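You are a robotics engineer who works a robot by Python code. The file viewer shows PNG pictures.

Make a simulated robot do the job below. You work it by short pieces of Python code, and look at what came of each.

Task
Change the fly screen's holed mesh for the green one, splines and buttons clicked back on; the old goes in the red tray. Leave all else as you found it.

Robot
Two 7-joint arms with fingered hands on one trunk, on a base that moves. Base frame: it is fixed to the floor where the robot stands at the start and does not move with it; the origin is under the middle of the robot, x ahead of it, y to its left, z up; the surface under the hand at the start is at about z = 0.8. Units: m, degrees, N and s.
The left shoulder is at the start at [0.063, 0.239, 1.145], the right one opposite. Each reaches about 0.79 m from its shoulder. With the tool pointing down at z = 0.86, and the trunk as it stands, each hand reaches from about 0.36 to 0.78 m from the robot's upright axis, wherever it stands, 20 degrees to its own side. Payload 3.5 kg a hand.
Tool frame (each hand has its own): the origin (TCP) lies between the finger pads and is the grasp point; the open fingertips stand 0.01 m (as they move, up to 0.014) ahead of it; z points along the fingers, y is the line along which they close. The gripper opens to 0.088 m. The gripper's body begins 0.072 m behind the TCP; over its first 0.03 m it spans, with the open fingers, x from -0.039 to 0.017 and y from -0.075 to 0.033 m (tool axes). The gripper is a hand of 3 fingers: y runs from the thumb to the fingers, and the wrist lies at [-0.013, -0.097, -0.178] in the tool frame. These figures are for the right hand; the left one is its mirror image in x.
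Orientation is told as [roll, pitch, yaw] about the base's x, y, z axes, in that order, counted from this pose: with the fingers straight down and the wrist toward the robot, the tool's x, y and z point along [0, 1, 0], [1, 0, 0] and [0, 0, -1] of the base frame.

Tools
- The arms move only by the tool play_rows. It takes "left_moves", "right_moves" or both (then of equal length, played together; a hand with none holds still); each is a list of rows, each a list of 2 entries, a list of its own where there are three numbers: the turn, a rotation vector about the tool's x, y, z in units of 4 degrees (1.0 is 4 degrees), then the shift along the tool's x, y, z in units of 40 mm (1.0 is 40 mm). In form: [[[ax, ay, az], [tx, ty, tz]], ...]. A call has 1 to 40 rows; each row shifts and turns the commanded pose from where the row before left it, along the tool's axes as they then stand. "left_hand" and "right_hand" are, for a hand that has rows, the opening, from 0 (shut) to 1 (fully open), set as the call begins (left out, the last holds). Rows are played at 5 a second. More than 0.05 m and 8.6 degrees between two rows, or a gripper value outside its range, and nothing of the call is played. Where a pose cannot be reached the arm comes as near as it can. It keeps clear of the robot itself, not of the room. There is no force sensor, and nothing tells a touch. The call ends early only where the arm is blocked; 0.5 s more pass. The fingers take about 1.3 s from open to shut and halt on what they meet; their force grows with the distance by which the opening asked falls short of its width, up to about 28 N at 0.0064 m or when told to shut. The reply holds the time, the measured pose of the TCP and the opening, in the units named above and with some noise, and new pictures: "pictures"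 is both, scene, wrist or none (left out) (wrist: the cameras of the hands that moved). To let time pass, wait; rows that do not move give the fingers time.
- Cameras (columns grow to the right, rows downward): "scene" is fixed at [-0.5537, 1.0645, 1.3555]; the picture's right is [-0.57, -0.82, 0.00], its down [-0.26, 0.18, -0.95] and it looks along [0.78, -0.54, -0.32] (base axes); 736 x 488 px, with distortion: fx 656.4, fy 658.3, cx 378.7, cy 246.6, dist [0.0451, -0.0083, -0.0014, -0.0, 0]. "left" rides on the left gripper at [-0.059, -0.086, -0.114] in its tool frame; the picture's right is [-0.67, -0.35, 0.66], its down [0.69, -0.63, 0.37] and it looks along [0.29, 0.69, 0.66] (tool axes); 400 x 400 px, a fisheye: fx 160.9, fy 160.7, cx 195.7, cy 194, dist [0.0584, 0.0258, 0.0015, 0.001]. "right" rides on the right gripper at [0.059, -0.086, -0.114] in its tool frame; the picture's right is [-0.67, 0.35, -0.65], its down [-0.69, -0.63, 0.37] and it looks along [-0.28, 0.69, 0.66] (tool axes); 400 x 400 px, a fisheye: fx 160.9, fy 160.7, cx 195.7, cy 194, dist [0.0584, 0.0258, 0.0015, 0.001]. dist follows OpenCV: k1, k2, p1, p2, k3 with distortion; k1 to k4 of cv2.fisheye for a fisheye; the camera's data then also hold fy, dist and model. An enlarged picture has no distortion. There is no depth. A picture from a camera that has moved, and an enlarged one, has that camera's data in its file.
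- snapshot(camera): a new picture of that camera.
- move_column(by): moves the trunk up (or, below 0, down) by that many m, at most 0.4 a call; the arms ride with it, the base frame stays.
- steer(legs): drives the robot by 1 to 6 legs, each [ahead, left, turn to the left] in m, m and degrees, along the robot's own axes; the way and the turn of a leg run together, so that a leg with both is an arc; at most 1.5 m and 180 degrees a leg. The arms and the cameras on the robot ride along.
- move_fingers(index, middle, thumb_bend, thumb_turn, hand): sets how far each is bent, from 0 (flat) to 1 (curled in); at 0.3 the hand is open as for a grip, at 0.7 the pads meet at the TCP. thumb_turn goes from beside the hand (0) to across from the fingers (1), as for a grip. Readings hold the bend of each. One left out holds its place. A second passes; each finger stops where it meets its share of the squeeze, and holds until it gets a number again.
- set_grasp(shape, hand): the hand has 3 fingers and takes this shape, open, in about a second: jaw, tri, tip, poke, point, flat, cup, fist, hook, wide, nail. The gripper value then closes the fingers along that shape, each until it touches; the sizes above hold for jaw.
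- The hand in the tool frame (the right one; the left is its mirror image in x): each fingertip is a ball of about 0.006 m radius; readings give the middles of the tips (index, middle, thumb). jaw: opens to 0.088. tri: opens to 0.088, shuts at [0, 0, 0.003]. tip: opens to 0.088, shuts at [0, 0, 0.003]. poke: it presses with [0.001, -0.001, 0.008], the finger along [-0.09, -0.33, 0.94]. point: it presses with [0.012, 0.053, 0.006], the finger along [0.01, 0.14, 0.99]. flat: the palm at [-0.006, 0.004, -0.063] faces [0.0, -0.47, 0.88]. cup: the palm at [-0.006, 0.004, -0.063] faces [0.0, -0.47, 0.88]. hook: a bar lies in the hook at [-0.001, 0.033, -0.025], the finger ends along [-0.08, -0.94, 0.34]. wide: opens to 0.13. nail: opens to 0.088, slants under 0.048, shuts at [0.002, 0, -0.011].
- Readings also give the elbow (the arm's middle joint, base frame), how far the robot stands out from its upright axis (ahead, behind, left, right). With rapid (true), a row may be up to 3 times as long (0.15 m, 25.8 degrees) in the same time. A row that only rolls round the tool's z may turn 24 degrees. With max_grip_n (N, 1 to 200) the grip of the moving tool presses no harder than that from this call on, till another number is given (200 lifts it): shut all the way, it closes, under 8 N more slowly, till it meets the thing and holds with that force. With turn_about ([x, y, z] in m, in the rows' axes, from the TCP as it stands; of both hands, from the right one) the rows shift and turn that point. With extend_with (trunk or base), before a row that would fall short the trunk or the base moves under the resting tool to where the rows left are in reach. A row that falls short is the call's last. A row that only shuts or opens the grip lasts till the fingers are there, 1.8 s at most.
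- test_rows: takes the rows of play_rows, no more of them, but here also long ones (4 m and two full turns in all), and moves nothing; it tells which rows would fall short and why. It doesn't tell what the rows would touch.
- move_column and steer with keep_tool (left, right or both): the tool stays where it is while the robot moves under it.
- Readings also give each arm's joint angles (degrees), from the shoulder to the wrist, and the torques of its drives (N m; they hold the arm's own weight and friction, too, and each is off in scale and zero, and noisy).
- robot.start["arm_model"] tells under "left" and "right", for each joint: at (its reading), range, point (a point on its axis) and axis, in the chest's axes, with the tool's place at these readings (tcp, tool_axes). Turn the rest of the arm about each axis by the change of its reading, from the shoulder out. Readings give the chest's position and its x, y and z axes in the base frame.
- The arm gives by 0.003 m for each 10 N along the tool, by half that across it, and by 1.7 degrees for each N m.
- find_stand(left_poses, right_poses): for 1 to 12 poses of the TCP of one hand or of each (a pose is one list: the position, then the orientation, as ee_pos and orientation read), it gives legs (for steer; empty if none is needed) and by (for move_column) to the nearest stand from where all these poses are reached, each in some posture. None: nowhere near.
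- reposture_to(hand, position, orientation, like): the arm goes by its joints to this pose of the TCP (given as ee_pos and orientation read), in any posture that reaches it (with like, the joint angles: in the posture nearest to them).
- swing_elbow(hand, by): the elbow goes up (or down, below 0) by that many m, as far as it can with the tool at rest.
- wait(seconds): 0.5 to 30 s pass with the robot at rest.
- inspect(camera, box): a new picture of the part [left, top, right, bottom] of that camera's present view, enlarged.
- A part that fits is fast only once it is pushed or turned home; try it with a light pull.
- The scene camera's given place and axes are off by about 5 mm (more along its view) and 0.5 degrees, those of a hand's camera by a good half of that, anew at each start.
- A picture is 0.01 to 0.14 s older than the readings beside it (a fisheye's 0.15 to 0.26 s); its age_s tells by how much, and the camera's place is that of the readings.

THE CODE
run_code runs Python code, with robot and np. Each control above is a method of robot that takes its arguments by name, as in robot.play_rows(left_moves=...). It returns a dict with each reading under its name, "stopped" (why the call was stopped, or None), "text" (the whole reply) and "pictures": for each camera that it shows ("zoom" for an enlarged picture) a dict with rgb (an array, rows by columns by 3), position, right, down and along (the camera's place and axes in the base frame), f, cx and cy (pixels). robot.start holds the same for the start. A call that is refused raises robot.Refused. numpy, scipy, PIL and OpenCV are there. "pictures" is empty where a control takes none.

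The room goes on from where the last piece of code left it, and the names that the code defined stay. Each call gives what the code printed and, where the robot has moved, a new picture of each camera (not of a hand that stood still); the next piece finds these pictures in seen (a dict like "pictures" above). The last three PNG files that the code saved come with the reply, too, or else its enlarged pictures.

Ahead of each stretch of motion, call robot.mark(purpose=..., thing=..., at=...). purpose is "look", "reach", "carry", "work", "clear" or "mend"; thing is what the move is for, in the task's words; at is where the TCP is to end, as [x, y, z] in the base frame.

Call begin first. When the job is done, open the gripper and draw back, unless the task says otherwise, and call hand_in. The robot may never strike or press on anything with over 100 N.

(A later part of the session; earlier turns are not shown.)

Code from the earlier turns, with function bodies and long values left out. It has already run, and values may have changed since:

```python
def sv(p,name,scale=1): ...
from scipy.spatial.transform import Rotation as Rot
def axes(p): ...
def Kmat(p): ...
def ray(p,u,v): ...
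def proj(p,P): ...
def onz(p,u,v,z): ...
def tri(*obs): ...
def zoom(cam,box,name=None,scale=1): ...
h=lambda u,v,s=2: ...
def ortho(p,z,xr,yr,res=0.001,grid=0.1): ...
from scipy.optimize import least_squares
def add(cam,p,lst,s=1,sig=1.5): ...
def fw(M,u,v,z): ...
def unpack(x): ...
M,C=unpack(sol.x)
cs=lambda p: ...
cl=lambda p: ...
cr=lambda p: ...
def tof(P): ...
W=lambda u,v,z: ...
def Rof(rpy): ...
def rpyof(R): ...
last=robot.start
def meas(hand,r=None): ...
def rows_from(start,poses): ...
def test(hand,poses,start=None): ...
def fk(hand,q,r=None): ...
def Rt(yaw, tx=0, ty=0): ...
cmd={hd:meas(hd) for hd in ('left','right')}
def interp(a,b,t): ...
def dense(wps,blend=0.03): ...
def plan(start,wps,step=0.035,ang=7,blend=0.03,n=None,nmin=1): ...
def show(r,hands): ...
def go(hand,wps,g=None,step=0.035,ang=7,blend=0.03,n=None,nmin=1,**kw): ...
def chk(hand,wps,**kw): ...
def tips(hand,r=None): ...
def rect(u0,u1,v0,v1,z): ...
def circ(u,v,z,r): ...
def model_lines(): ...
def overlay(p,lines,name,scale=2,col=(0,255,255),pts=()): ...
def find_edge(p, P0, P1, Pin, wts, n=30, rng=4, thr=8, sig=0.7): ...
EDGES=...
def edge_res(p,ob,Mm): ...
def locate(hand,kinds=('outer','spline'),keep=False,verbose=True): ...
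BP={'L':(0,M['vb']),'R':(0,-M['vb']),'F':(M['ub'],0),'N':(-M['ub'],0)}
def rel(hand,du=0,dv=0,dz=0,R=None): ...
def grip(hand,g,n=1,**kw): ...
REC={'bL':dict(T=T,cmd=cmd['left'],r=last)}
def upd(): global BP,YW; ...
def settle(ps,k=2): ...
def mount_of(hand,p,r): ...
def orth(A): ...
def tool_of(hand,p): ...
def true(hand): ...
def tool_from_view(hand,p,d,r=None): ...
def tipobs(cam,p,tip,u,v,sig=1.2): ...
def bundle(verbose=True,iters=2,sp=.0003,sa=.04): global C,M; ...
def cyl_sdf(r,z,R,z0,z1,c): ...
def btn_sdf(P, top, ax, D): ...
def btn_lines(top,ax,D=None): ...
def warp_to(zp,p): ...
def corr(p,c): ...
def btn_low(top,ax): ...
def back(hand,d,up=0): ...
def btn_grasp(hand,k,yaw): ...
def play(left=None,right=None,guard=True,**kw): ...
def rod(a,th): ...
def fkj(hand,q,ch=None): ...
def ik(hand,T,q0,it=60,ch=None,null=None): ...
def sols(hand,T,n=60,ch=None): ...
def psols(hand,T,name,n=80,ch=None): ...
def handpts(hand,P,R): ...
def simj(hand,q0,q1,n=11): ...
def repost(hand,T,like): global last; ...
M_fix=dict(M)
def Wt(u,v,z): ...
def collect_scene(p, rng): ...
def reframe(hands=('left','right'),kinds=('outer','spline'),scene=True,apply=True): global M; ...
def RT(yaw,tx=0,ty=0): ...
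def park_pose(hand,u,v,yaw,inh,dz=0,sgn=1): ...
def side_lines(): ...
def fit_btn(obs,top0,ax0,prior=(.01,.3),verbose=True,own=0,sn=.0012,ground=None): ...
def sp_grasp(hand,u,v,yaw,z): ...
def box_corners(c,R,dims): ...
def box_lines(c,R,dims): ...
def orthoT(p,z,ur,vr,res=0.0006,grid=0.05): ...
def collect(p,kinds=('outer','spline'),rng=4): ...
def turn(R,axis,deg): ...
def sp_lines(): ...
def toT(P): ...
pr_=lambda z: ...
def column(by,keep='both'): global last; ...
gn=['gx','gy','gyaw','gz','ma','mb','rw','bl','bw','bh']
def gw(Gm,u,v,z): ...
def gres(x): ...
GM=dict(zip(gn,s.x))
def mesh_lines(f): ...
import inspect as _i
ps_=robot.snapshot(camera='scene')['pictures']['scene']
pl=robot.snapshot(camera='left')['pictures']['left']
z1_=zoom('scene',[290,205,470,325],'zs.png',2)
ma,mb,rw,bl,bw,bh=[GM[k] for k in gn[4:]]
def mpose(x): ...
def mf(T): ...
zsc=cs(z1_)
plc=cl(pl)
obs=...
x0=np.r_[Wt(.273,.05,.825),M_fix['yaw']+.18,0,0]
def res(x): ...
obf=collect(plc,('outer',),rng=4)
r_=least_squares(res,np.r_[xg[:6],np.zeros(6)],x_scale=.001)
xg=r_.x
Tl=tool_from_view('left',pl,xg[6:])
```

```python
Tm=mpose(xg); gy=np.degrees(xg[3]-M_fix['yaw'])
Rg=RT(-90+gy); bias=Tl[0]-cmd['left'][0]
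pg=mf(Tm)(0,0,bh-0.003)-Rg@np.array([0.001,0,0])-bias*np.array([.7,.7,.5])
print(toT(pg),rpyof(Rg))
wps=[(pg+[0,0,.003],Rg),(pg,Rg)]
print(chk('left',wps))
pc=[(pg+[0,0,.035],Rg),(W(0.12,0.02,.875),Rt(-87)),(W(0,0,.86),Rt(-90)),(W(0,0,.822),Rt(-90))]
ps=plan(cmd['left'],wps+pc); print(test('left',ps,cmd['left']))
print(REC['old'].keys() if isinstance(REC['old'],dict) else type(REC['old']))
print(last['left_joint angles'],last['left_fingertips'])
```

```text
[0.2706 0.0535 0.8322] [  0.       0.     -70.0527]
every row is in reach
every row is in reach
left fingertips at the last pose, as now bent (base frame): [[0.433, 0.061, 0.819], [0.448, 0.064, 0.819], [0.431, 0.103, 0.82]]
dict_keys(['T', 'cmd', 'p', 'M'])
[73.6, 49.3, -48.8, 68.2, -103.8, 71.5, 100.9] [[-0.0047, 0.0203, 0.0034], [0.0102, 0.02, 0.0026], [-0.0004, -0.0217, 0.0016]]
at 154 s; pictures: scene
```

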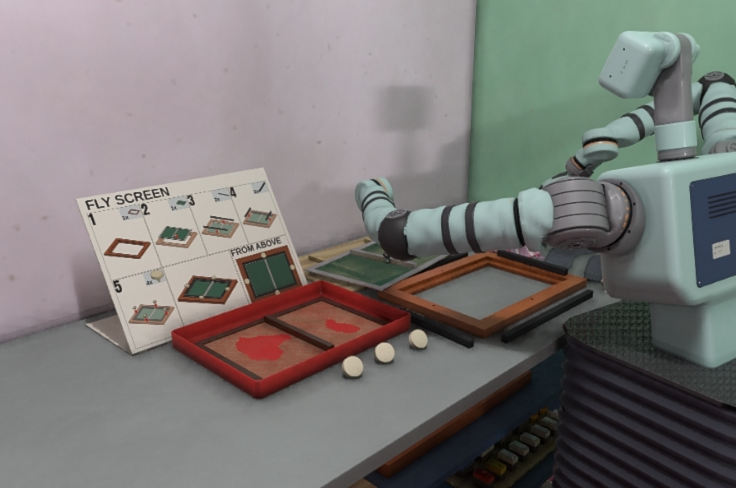

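```python
robot.mark(purpose='reach',thing='green mesh, middle of its bar',at=[float(v) for v in pg])
ps=plan(cmd['left'],[(pg+[0,0,.003],Rg),(pg,Rg)],step=.015,ang=4.5,blend=.002)
play(left=settle(ps))
pl=robot.snapshot(camera='left')['pictures']['left']
Tl,d=locate('left',('outer',))
overlay(corr(pl,C['left']+d),mesh_lines(mf(Tm))+model_lines()[:1],'o2.png',3)
z1_=zoom('scene',[290,205,470,325]); overlay(cs(z1_),mesh_lines(mf(Tm)),'o1.png',2)
print('tool in mesh',Tm[1].T@(Tl[0]-Tm[0]), 'meas',Tm[1].T@(meas('left')[0]-Tm[0]))
print([j['range'] for j in robot.start['arm_model']['left']['joints']] if 'joints' in robot.start['arm_model']['left'] else robot.start['arm_model']['left'].keys())
```

```text
left uvz [0.2691 0.0556 0.8332] rpy [0.1, -0.1, -70.2] err_mm [ 0.7 -0.5  1. ] rot [-0.1 -0.1 -0.1] w 0.03 
  tips [[-0.0047, 0.0203, 0.0034], [0.0102, 0.02, 0.0026], [-0.0004, -0.0217, 0.0016]] 
  q [82.1, 40.6, -51.3, 41.4, -99.6, 82.4, 94.6] tq [15.58, 6.65, 4.36, 1.82, 0.14, -0.03, 0.11] elb [0.3797, 0.3369, 1.0188]
t 155.3 stopped None chest [0.0438, -0.014, 1.075]
locate left n 9 med 0.75 uvz [0.2689 0.0549 0.8326] rpy [  0.09  -0.1  -70.29] true-meas [-0.1 -0.7 -0.6] true-cmd [ 0.6 -1.3  0.4]
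tool in mesh [-0.0002 -0.      0.0081] meas [0.0002 0.0006 0.0086]
dict_keys(['at', 'range', 'point', 'axis', 'slides', 'tcp', 'tool_axes'])
at 155 s; pictures: scene, left, o2.png, o1.png
```

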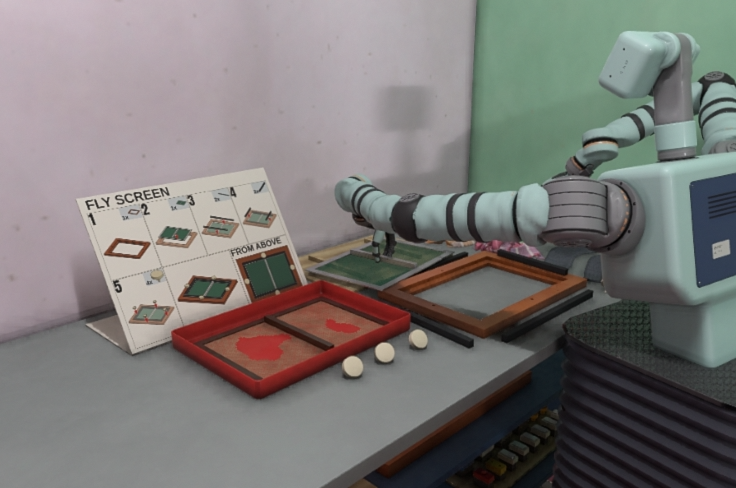

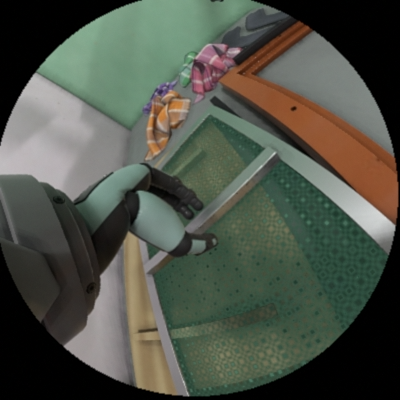

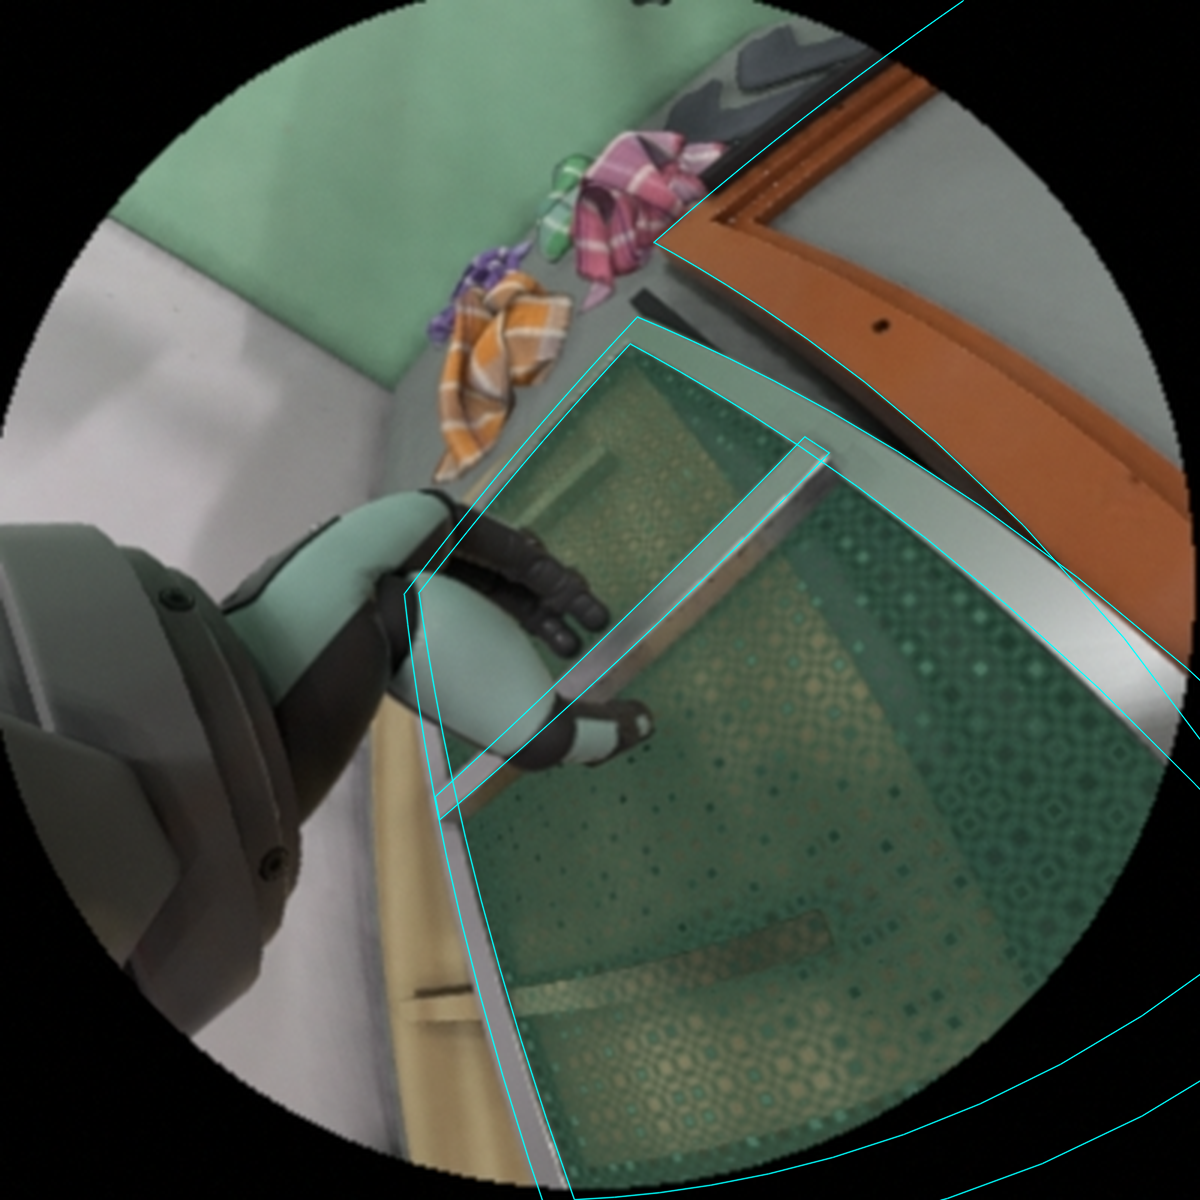

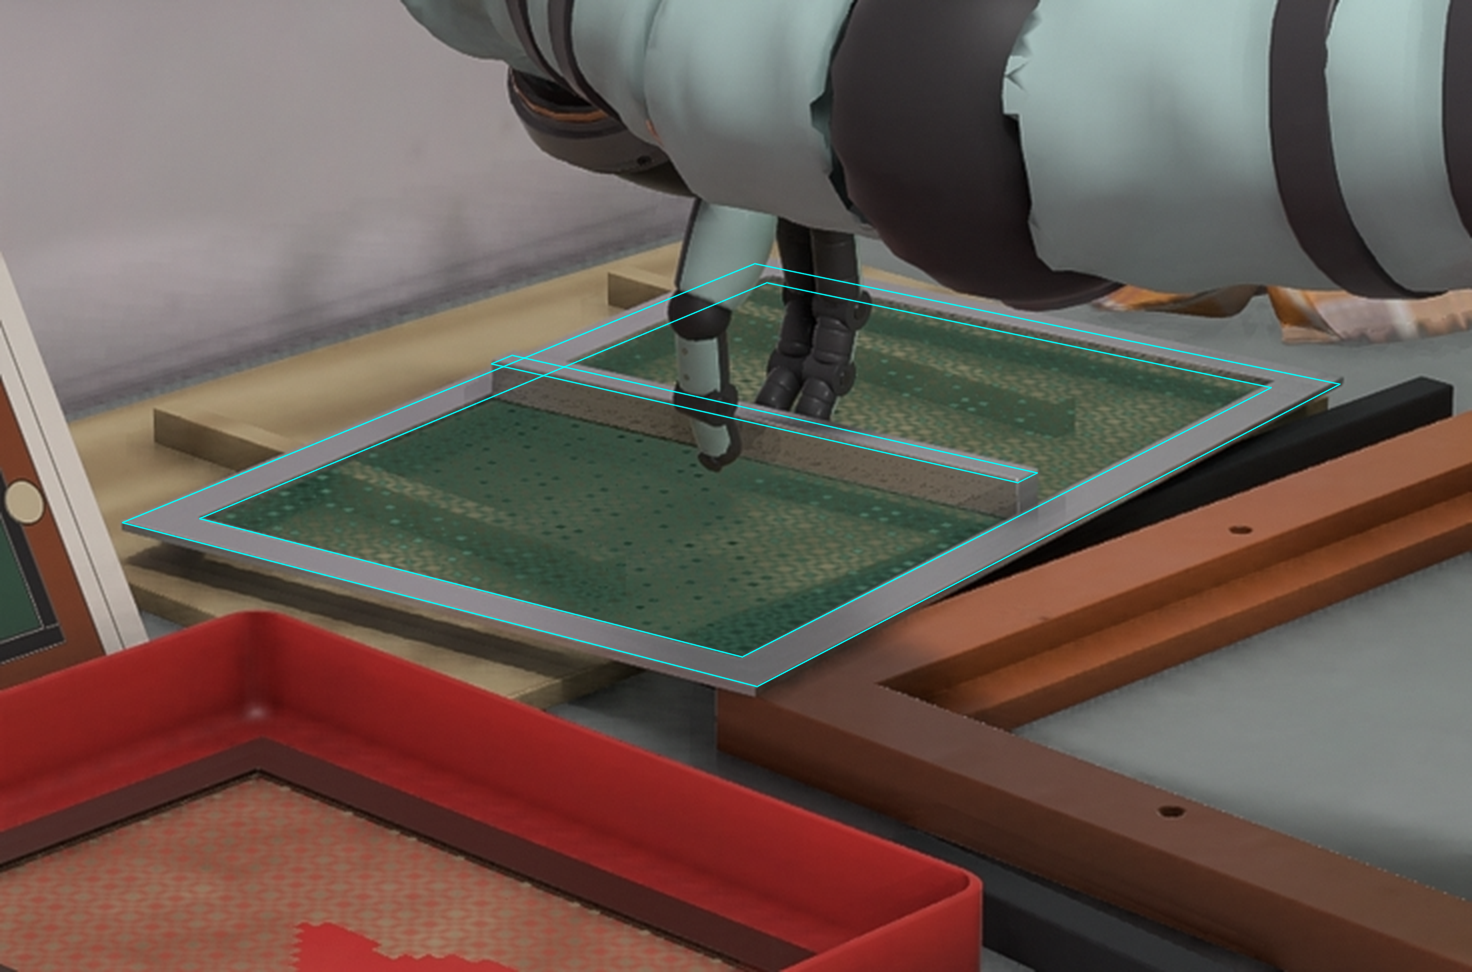

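```python
robot.mark(purpose='carry',thing='green mesh',at=[float(v) for v in W(0,0,.8224)])
grip('left',0.0,1,max_grip_n=200)
pl0=robot.snapshot(camera='left')['pictures']['left']
p0,R0=cmd['left']
ps=plan(cmd['left'],[(p0+[0,0,.012],R0),(p0+[0,0,.03]+W(-.02,-.003,0)-W(0,0,0),R0)],step=.012,blend=.006)
play(left=settle(ps))
pl=robot.snapshot(camera='left')['pictures']['left']
Tt=true('left'); 
Tt0=tool_of('left',pl0)
inh=(Tt0[1].T@(Tm[0]-(Tt0[0]+(Tl[0]-Tt0[0]))),Tl[1].T@Tm[1]); print(inh)
Tn=(Tt[0]+Tt[1]@inh[0],Tt[1]@inh[1])
overlay(cl(pl),mesh_lines(mf(Tn))+model_lines()[:1],'o2.png',3)
z1_=zoom('scene',[290,205,470,325]); overlay(cs(z1_),mesh_lines(mf(Tn)),'o1.png',2)
```

```text
left uvz [0.2688 0.0558 0.8332] rpy [0.1, -0.1, -70.2] err_mm [ 0.4 -0.4  1. ] rot [-0.1 -0.1 -0.1] w 0.0067 
  tips [[-0.0051, 0.0075, 0.0028], [0.0086, 0.009, 0.0015], [-0.0003, -0.0109, 0.0024]] 
  q [82.0, 40.6, -51.3, 41.5, -99.6, 82.3, 94.6] tq [16.45, 6.08, 4.4, 0.99, 0.18, -0.09, -0.05] elb [0.38, 0.337, 1.0186]
t 157.2 stopped None chest [0.0435, -0.014, 1.0749]
left uvz [0.2496 0.0526 0.8614] rpy [0.1, 0.0, -70.2] err_mm [ 1.2 -0.5 -0.8] rot [ 0.  -0.1 -0.1] w 0.0062 
  tips [[-0.006, 0.0079, 0.0043], [0.0077, 0.0098, 0.002], [-0.0003, -0.0109, 0.0024]] 
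  q [80.8, 46.7, -50.8, 55.2, -100.7, 82.3, 103.8] tq [16.81, 6.07, 6.07, 1.33, 0.42, -0.01, 0.09] elb [0.3702, 0.3657, 1.0245]
t 159.0 stopped None chest [0.0442, -0.0138, 1.0749]
(array([ 0.0002, -0.0001,  0.0081]), array([[ 0.9999, -0.0041,  0.0021],
       [-0.0041, -1.    ,  0.0113],
       [ 0.002 , -0.0113, -0.9999]]))
at 159 s; pictures: scene, left, o2.png, o1.png
```

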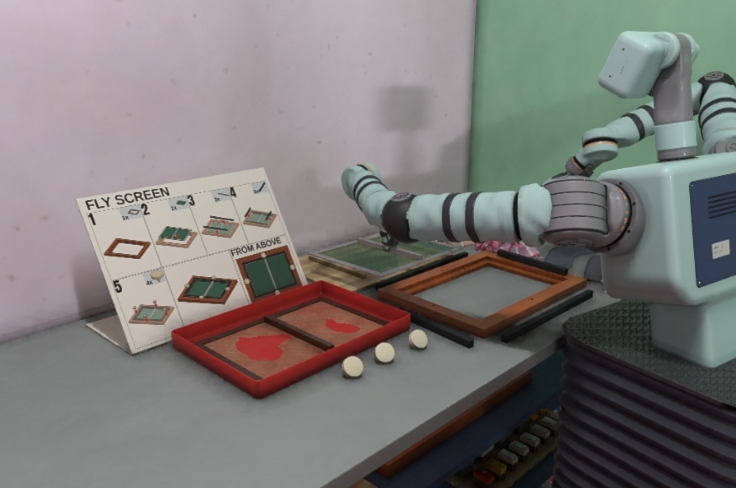

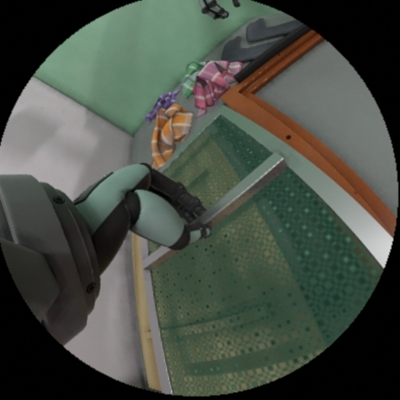

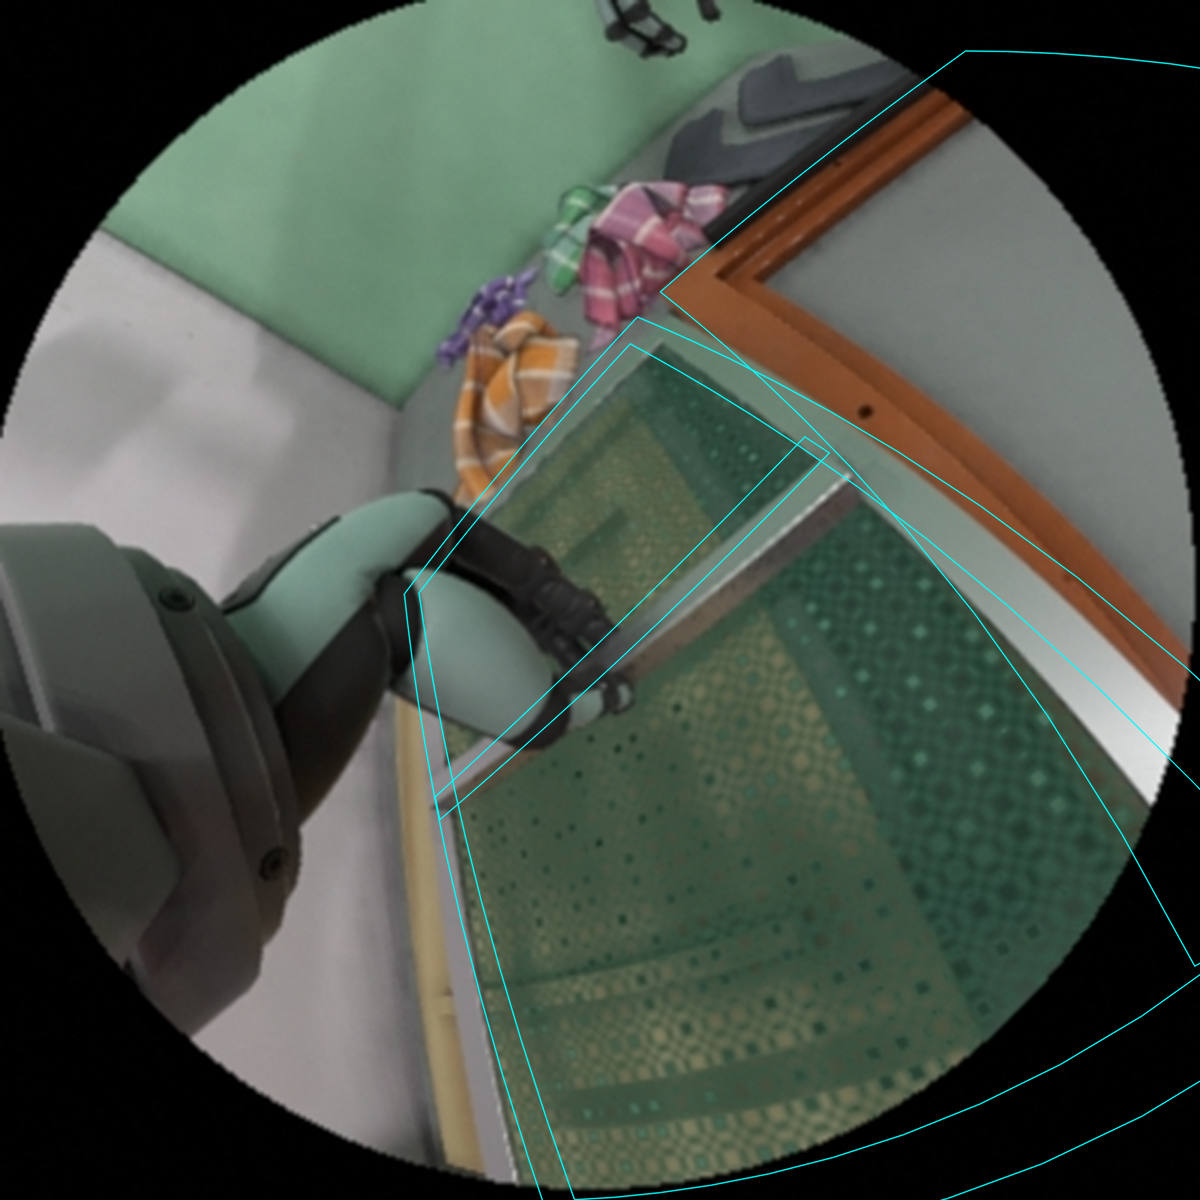

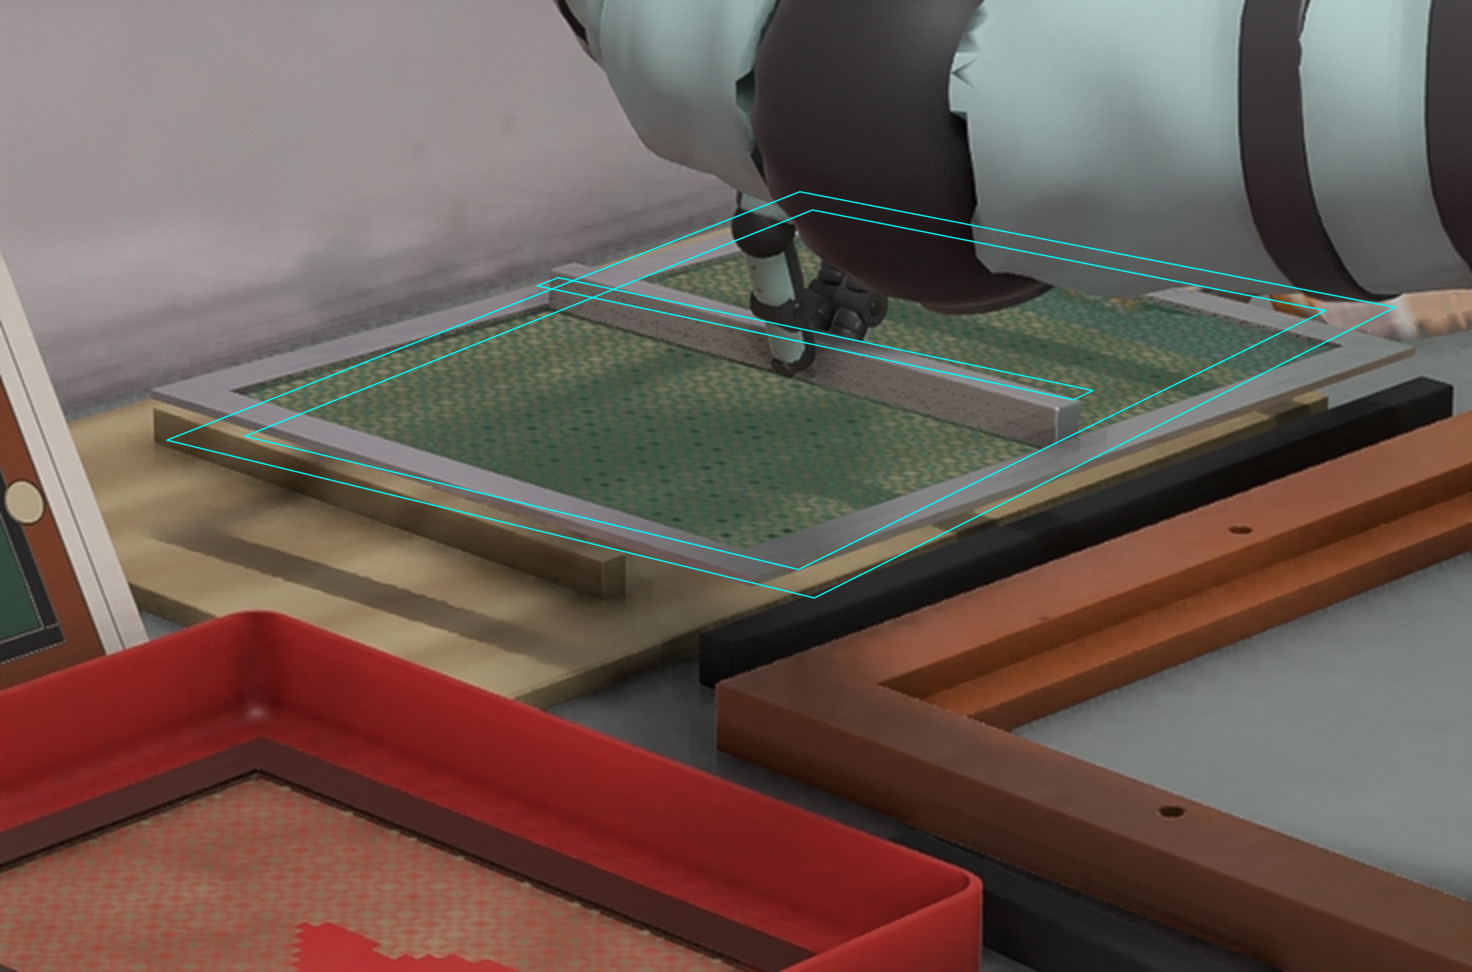

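```python
def mesh_edges(p,T,rng=4,which=('in',),thr=2.0,n=25):
    f=mf(T); out=[]; a,b=ma-rw,mb-rw; cam=T[1].T@(np.array(p['position'])-T[0])
    segs=[((a,-b+.01),(a,-.02),(-1,0)),((a,.02),(a,b-.01),(-1,0)),((-a,-b+.01),(-a,-.02),(1,0)),((-a,.02),(-a,b-.01),(1,0)),((-a+.01,b),(a-.01,b),(0,-1)),((-a+.01,-b),(a-.01,-b),(0,1))]
    for e0,e1,nin in segs:
        z=0.0
        if (cam[:2]-np.array(e0))@np.array(nin)>0: z=-0.001   # inner wall seen
        P0=np.r_[e0,z];P1=np.r_[e1,z]
        for t,uv,nr in find_edge(p,f(*P0),f(*P1),T[1]@np.r_[nin,0],(-.6,.7,-.6),n=n,rng=rng,thr=thr,sig=.9):
            out.append((P0+(P1-P0)*t,uv,nr))
    return out
def me_res(p,ob,T):
    if not ob: return np.zeros(0)
    P=T[0]+np.array([o[0] for o in ob])@T[1].T
    return np.einsum('ij,ij->i',proj(p,P)-np.array([o[1] for o in ob]),np.array([o[2] for o in ob]))
rob=lambda e:np.sign(e)*np.sqrt(np.log1p(e**2))
zsc=cs(z1_); plc=cl(pl)
obs=[(zsc,h(152,391),(ma,mb,0),1.5),(zsc,h(230,389),(ma-rw,mb-rw,0),1.5),(zsc,h(1414,349),(-ma,-mb,0),1.5),(zsc,h(1341,346),(-ma+rw,-mb+rw,0),2),(zsc,h(1057,405),(-bl,bw,bh),1.5),(zsc,h(1079,400),(-bl,-bw,bh),1.5),(zsc,h(550,268),(bl,bw,bh),1.5),(zsc,h(573,262),(bl,-bw,bh),1.5),
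 (plc,h(660,343,3),(-ma+rw,-mb+rw,0),1),(plc,h(848,475,3),(-bl,bw,bh),.7)]
def res(x):
    f=mf(mpose(x)); return np.concatenate([(proj(p_,f(*P))[0]-np.array(uv))/s for p_,uv,P,s in obs])
r_=least_squares(res,np.r_[Tn[0],xg[3]-.1,0,0],x_scale=.001); x=r_.x
print(toT(x[:3]),np.degrees(x[3]-M_fix['yaw']),np.degrees(x[4:]),np.round(r_.fun,1))
for rng in (4,2):
    ol=mesh_edges(plc,mpose(x),rng)
    r_=least_squares(lambda x:np.r_[res(x),.5*rob(me_res(plc,ol,mpose(x))/.4)],x,x_scale=.001); x=r_.x
print(len(ol),toT(x[:3]),np.degrees(x[3]-M_fix['yaw']),np.degrees(x[4:]),np.round(r_.fun[:20],1))
Tn=mpose(x); inh=(Tt[1].T@(Tn[0]-Tt[0]),Tt[1].T@Tn[1]); print(inh)
overlay(plc,mesh_lines(mf(Tn)),'o2.png',3,pts=[Tn[0]+Tn[1]@o[0] for o in ol][:0]); overlay(zsc,mesh_lines(mf(Tn)),'o1.png',2)
```

```text
[0.2533 0.0503 0.8547] 4.9881634039453955 [ 3.0544 -1.1408] [-0.4 -0.8 -0.4  0.4 -0.6 -0.4  0.1  0.1 -0.8  1.4 -0.8  0.6  0.3  0.2  0.3  0.2  0.  -0.5 -0.4 -1.8]
91 [0.2531 0.0507 0.8552] 5.081172900361663 [ 3.16   -1.3402] [-0.5 -1.8 -0.6 -0.5 -0.9 -0.1 -0.2  0.2 -0.9  1.4 -0.9  0.6  0.  -0.4 -0.  -0.4  0.1 -0.3  0.  -1.9]
(array([ 0.0008, -0.0012,  0.0066]), array([[ 0.9966,  0.0771, -0.0274],
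       [ 0.0785, -0.9955,  0.0531],
       [-0.0231, -0.055 , -0.9982]]))
at 159 s; pictures: o2.png, o1.png
```

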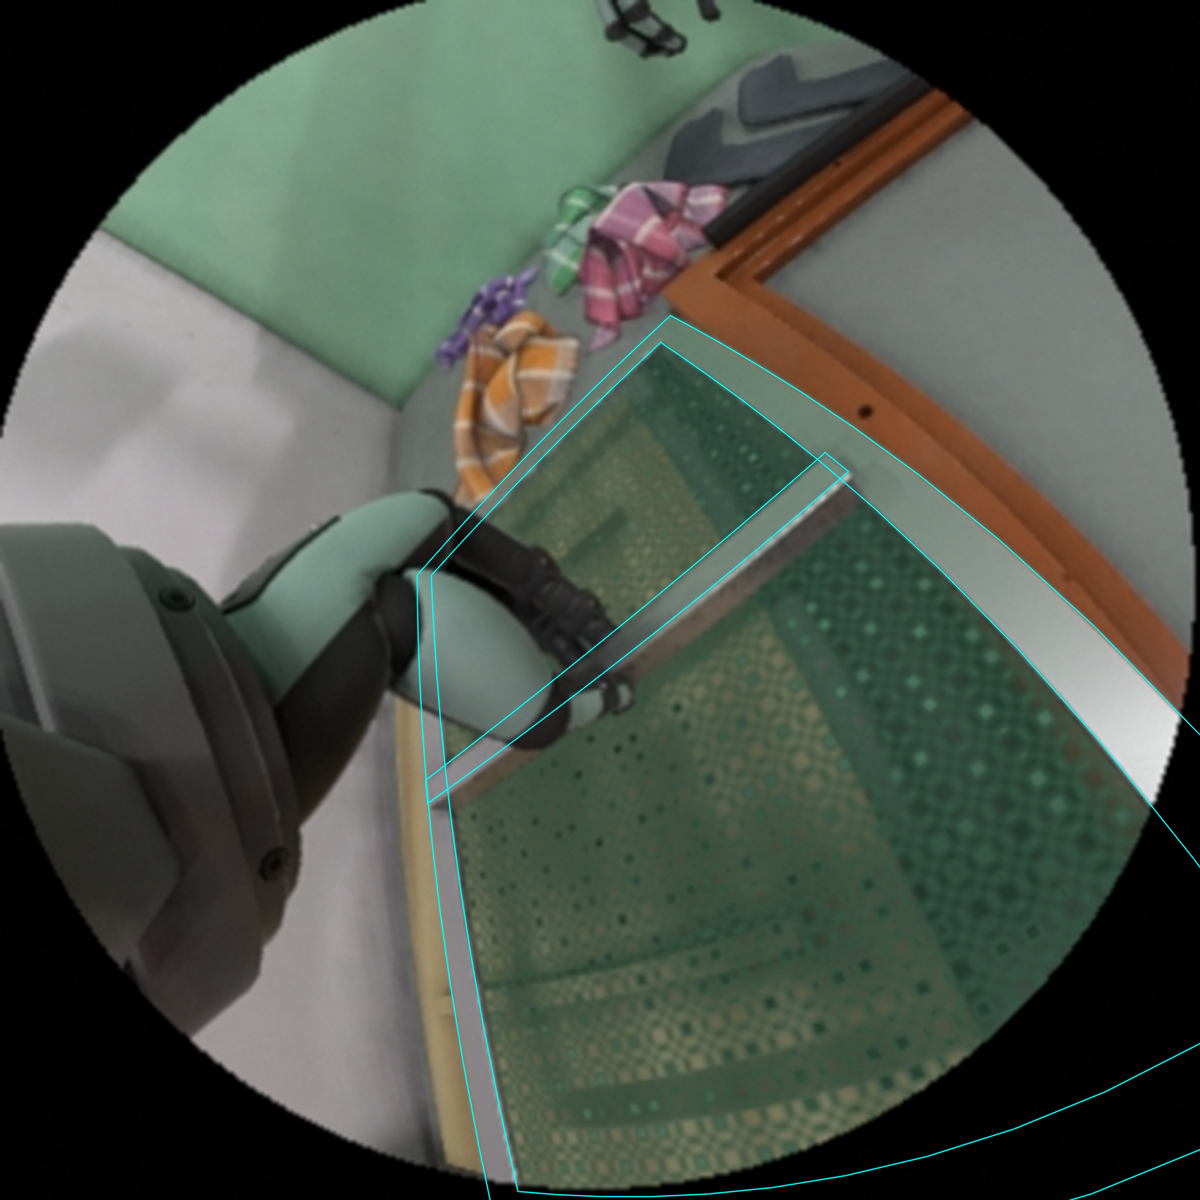

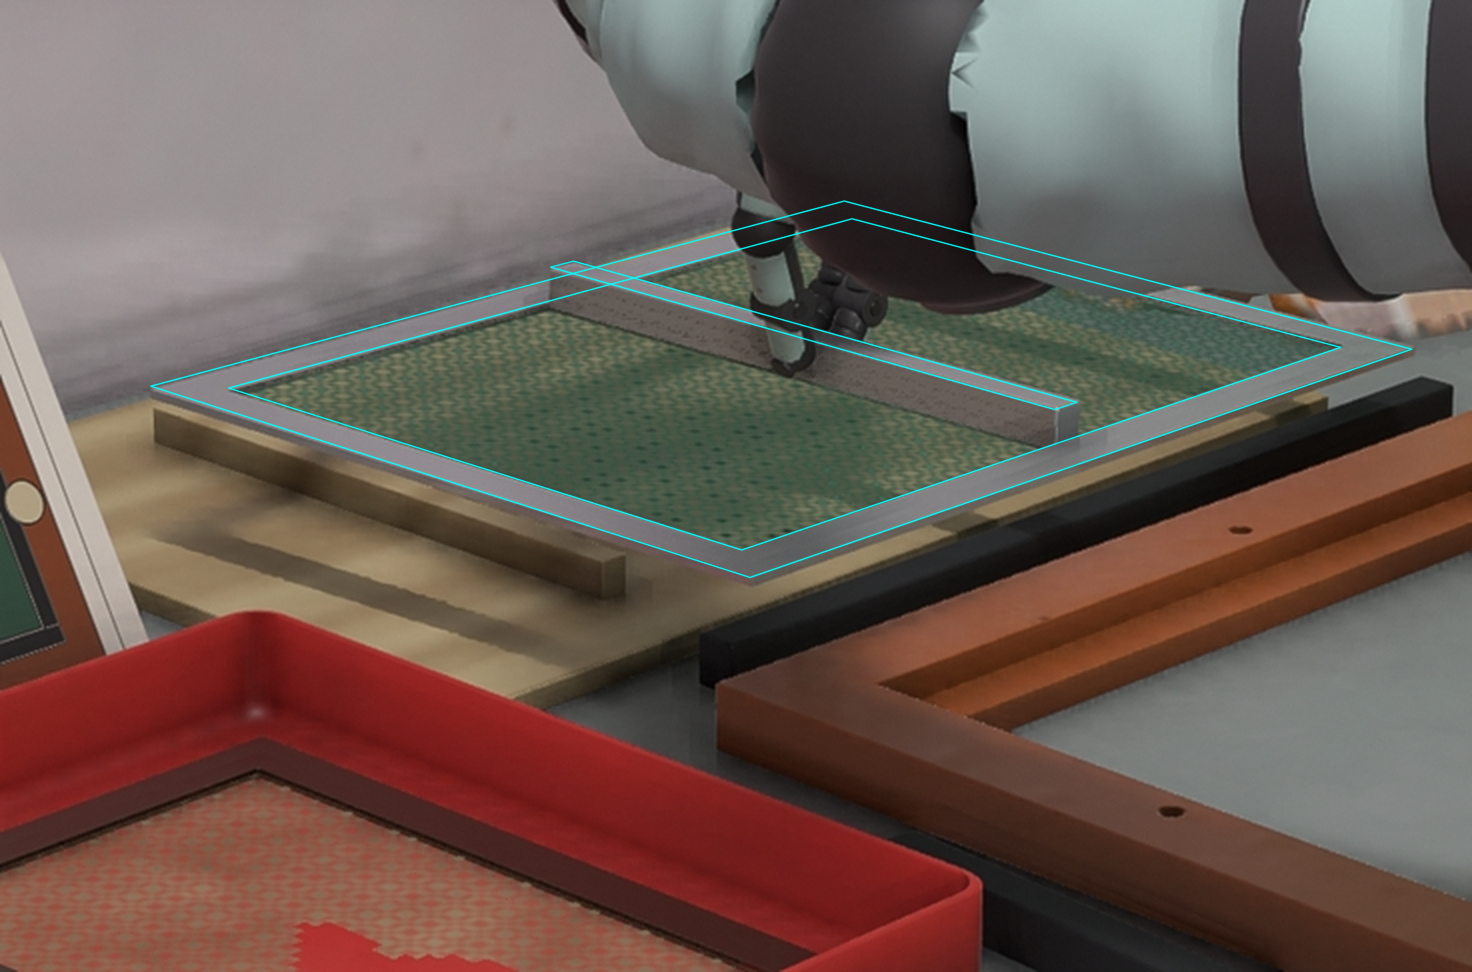

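```python
def tool_for(Tobj,inh):
    R=Tobj[1]@inh[1].T; return Tobj[0]-R@inh[0],R
Rz=lambda yaw:Rot.from_euler('z',yaw).as_matrix()
def mesh_at(u,v,z,dy=0): return (W(u,v,z),Rz(M['yaw']+np.radians(dy)))
wps=[tool_for(mesh_at(.13,.03,.862,2),inh),tool_for(mesh_at(0.0,.004,.856),inh),tool_for(mesh_at(0,.002,.836),inh)]
print([ (np.round(tof(w[0]),4),np.round(rpyof(w[1]),1)) for w in wps])
ps=plan(cmd['left'],wps,step=.025,blend=.02)
play(left=settle(ps))
pl=robot.snapshot(camera='left')['pictures']['left']; pr=robot.snapshot(camera='right')['pictures']['right']
Tt=true('left'); Tn=(Tt[0]+Tt[1]@inh[0],Tt[1]@inh[1])
def frame_lines():
    A,B,a,b=[M[k] for k in 'ABab']; return [rect(-A,A,-B,B,M['z1']),rect(-a,a,-b,b,M['z1'])]
overlay(cl(pl),mesh_lines(mf(Tn))+frame_lines(),'o2.png',3); overlay(cr(pr),mesh_lines(mf(Tn))+frame_lines(),'o3.png',3)
z1_=zoom('scene',[370,230,600,350]); overlay(cs(z1_),mesh_lines(mf(Tn))+frame_lines(),'o1.png',2)
```

```text
[(array([0.1295, 0.0291, 0.8687]), array([ -1.6,  -3. , -74. ])), (array([-0.0005,  0.0031,  0.8627]), array([ -1.6,  -3. , -76. ])), (array([-0.0005,  0.0011,  0.8427]), array([ -1.6,  -3. , -76. ]))]
left uvz [-0.002   0.0011  0.8409] rpy [-1.7, -3.0, -75.9] err_mm [-1.4 -0.2 -1.8] rot [0.  0.1 0.1] w 0.0061 
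  tips [[-0.006, 0.0079, 0.0043], [0.0077, 0.0098, 0.002], [-0.0004, -0.0103, 0.0021]] 
  q [57.1, 61.0, -44.5, 123.4, -116.7, 68.9, 151.5] tq [10.73, 5.36, 6.34, 2.03, 0.23, -0.37, 0.06] elb [0.2879, 0.4556, 0.978]
t 162.1 stopped None chest [0.0434, -0.0137, 1.0749]
at 162 s; pictures: scene, left, o2.png, o3.png, o1.png
```

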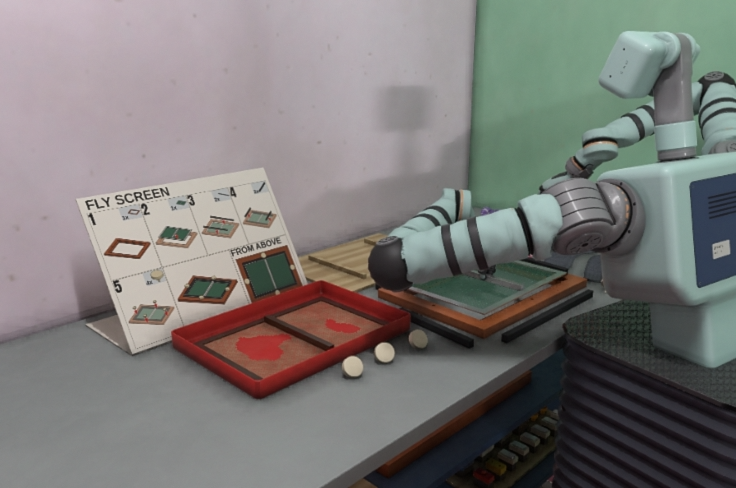

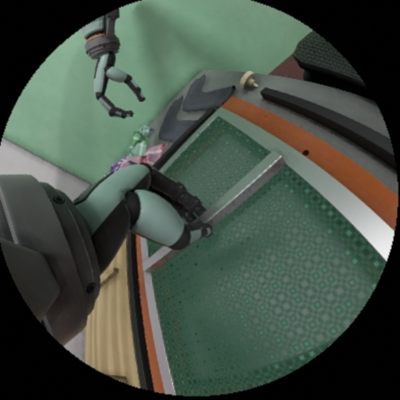

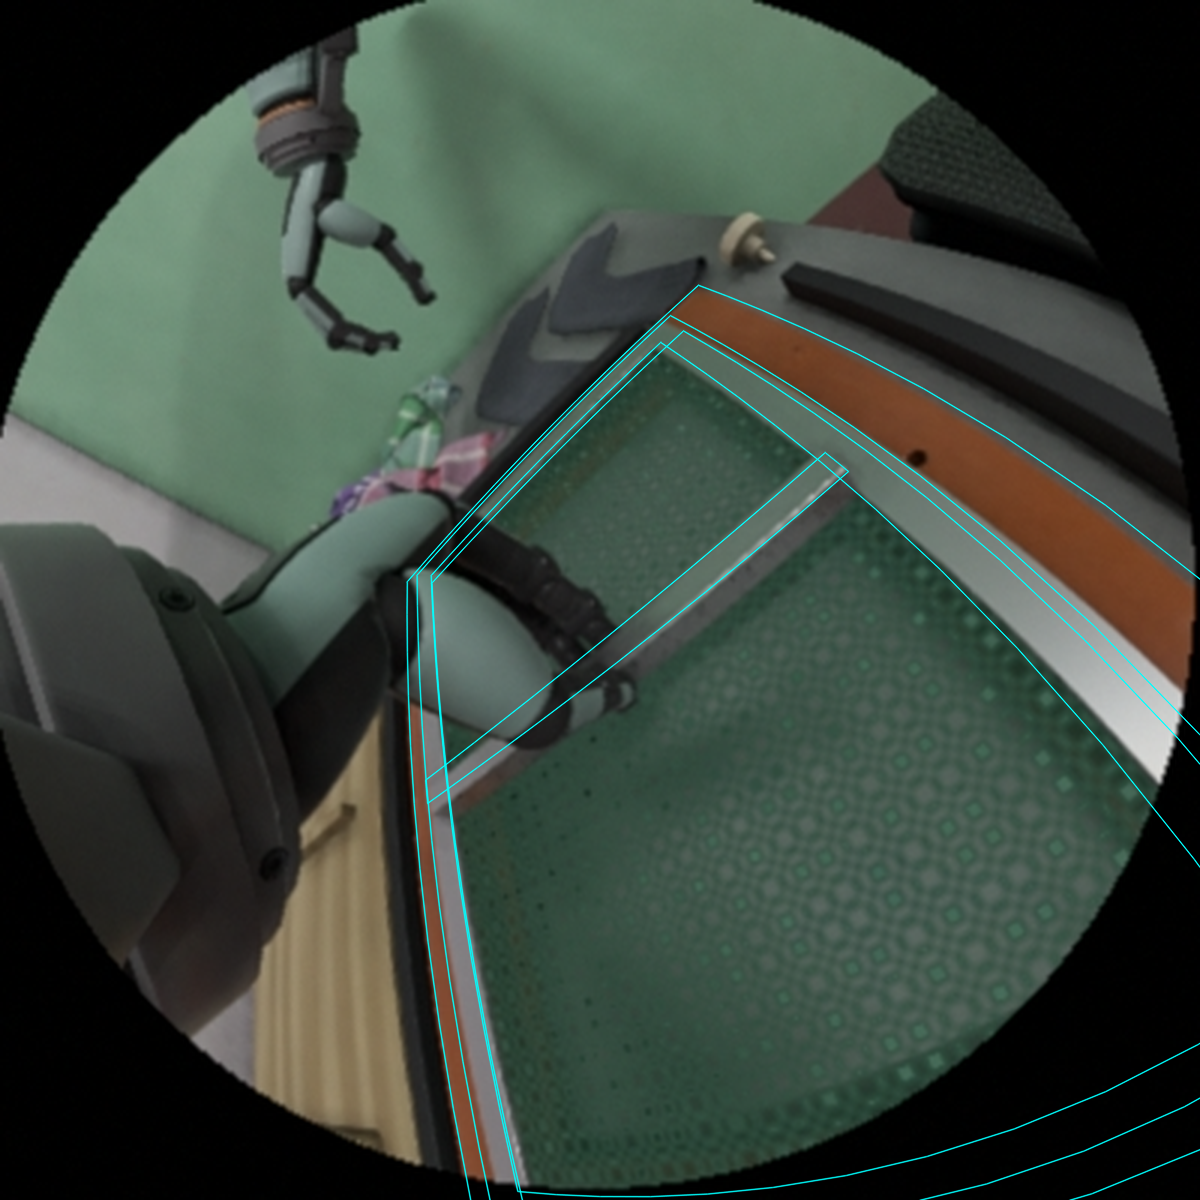

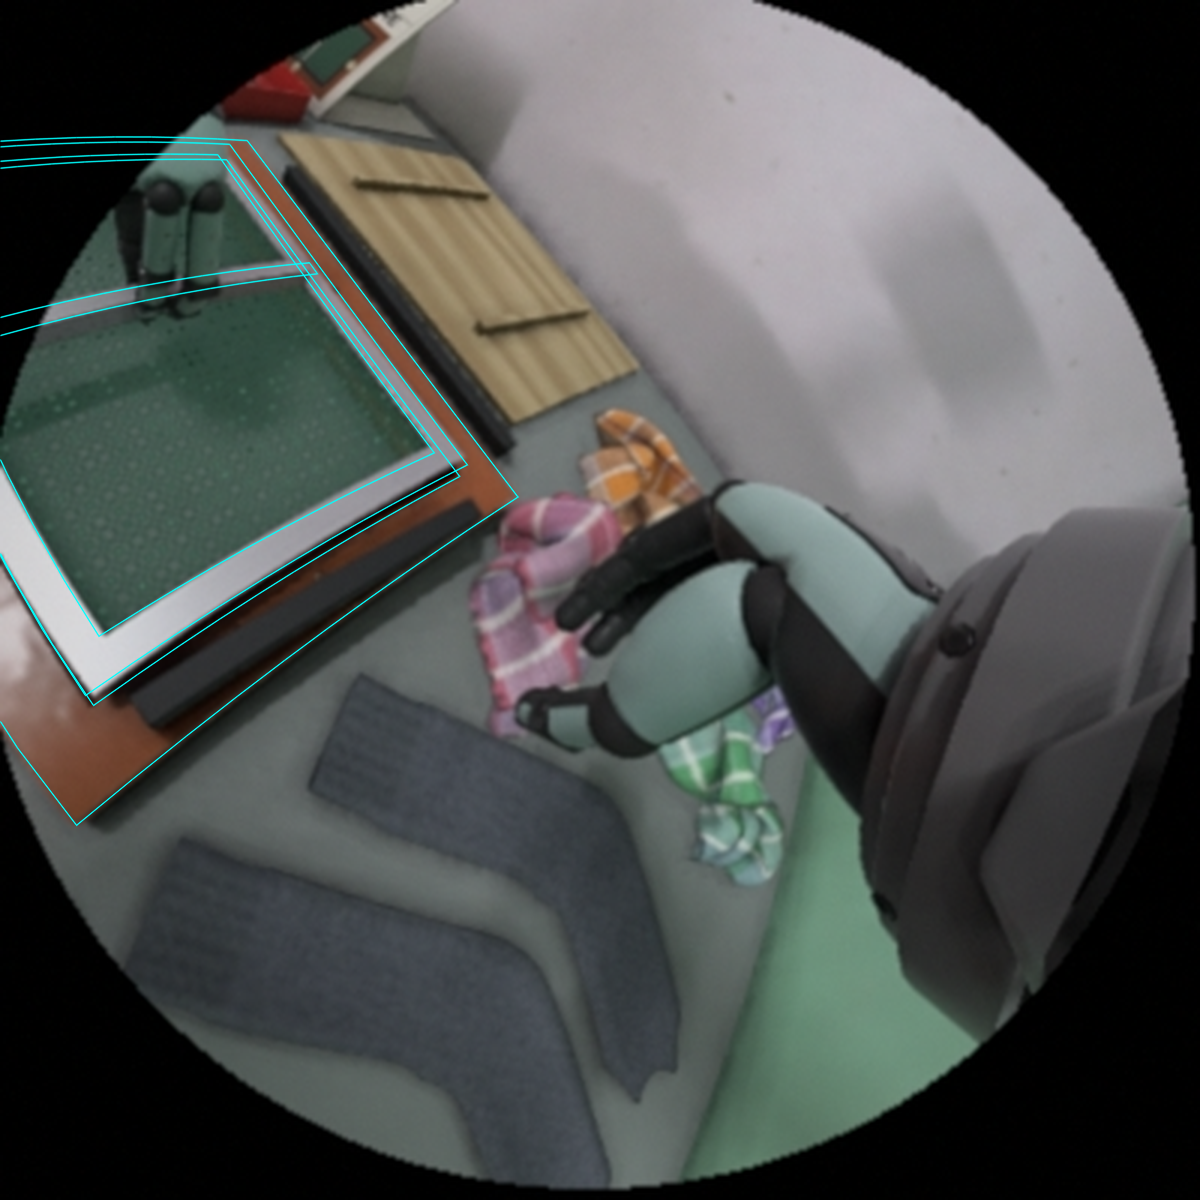

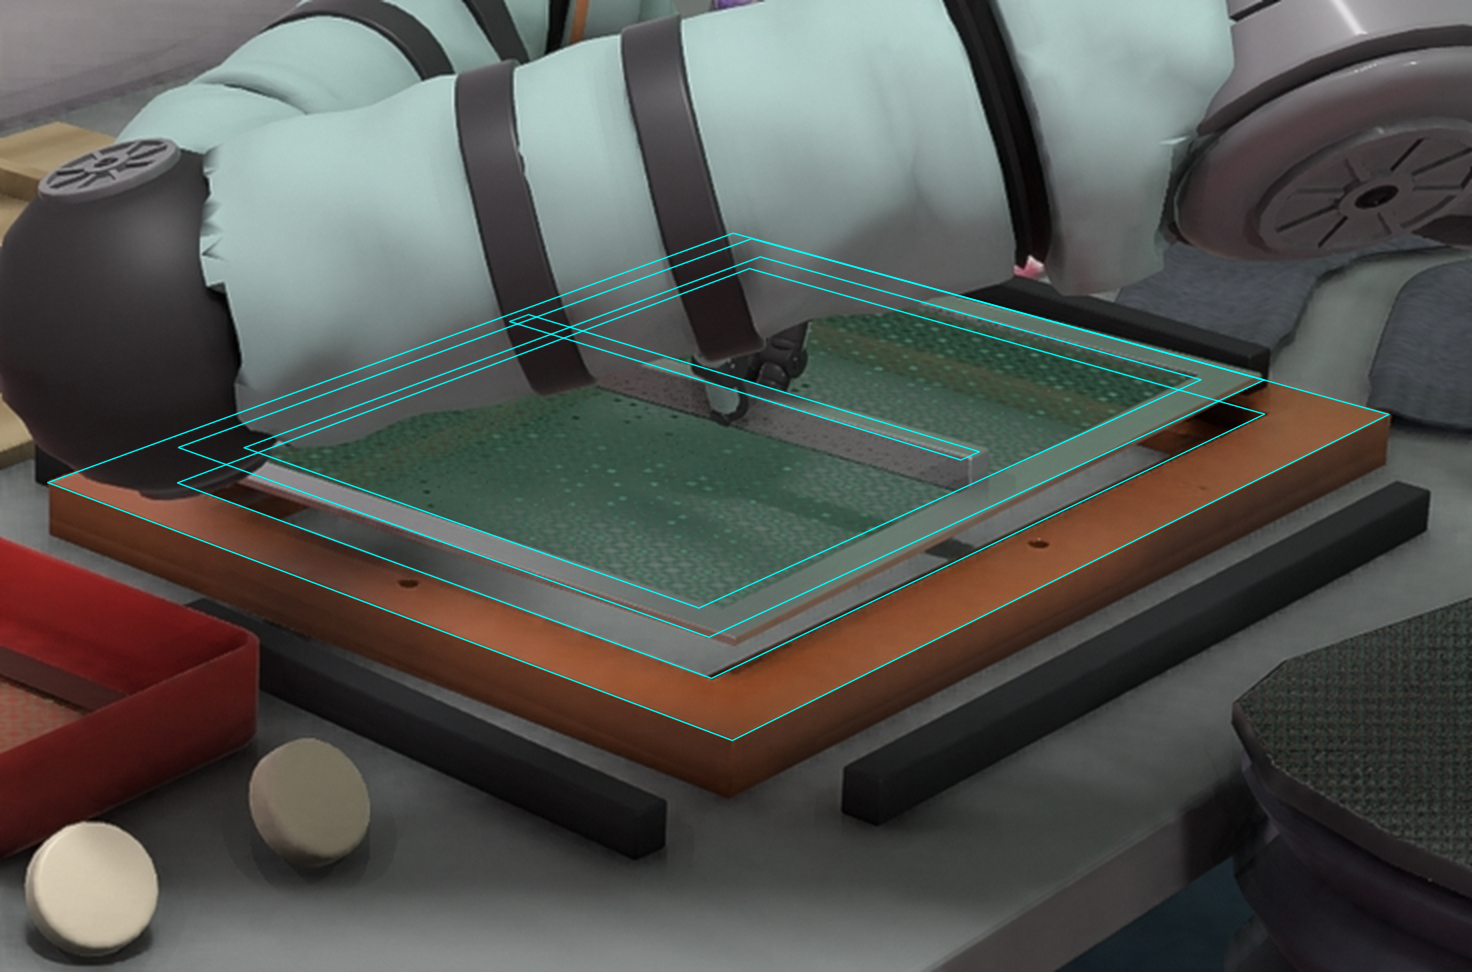

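```python
zA=zoom('scene',[440,295,520,348],'zA.png',2); zB=zoom('scene',[520,262,600,315],'zB.png',2)
zC=zoom('right',[0,130,190,290],'zC.png',2)
print(zA['rgb'].shape,zC['rgb'].shape)
```

```text
(486, 736, 3) (400, 400, 3)
at 162 s; pictures: zA.png, zB.png, zC.png
```

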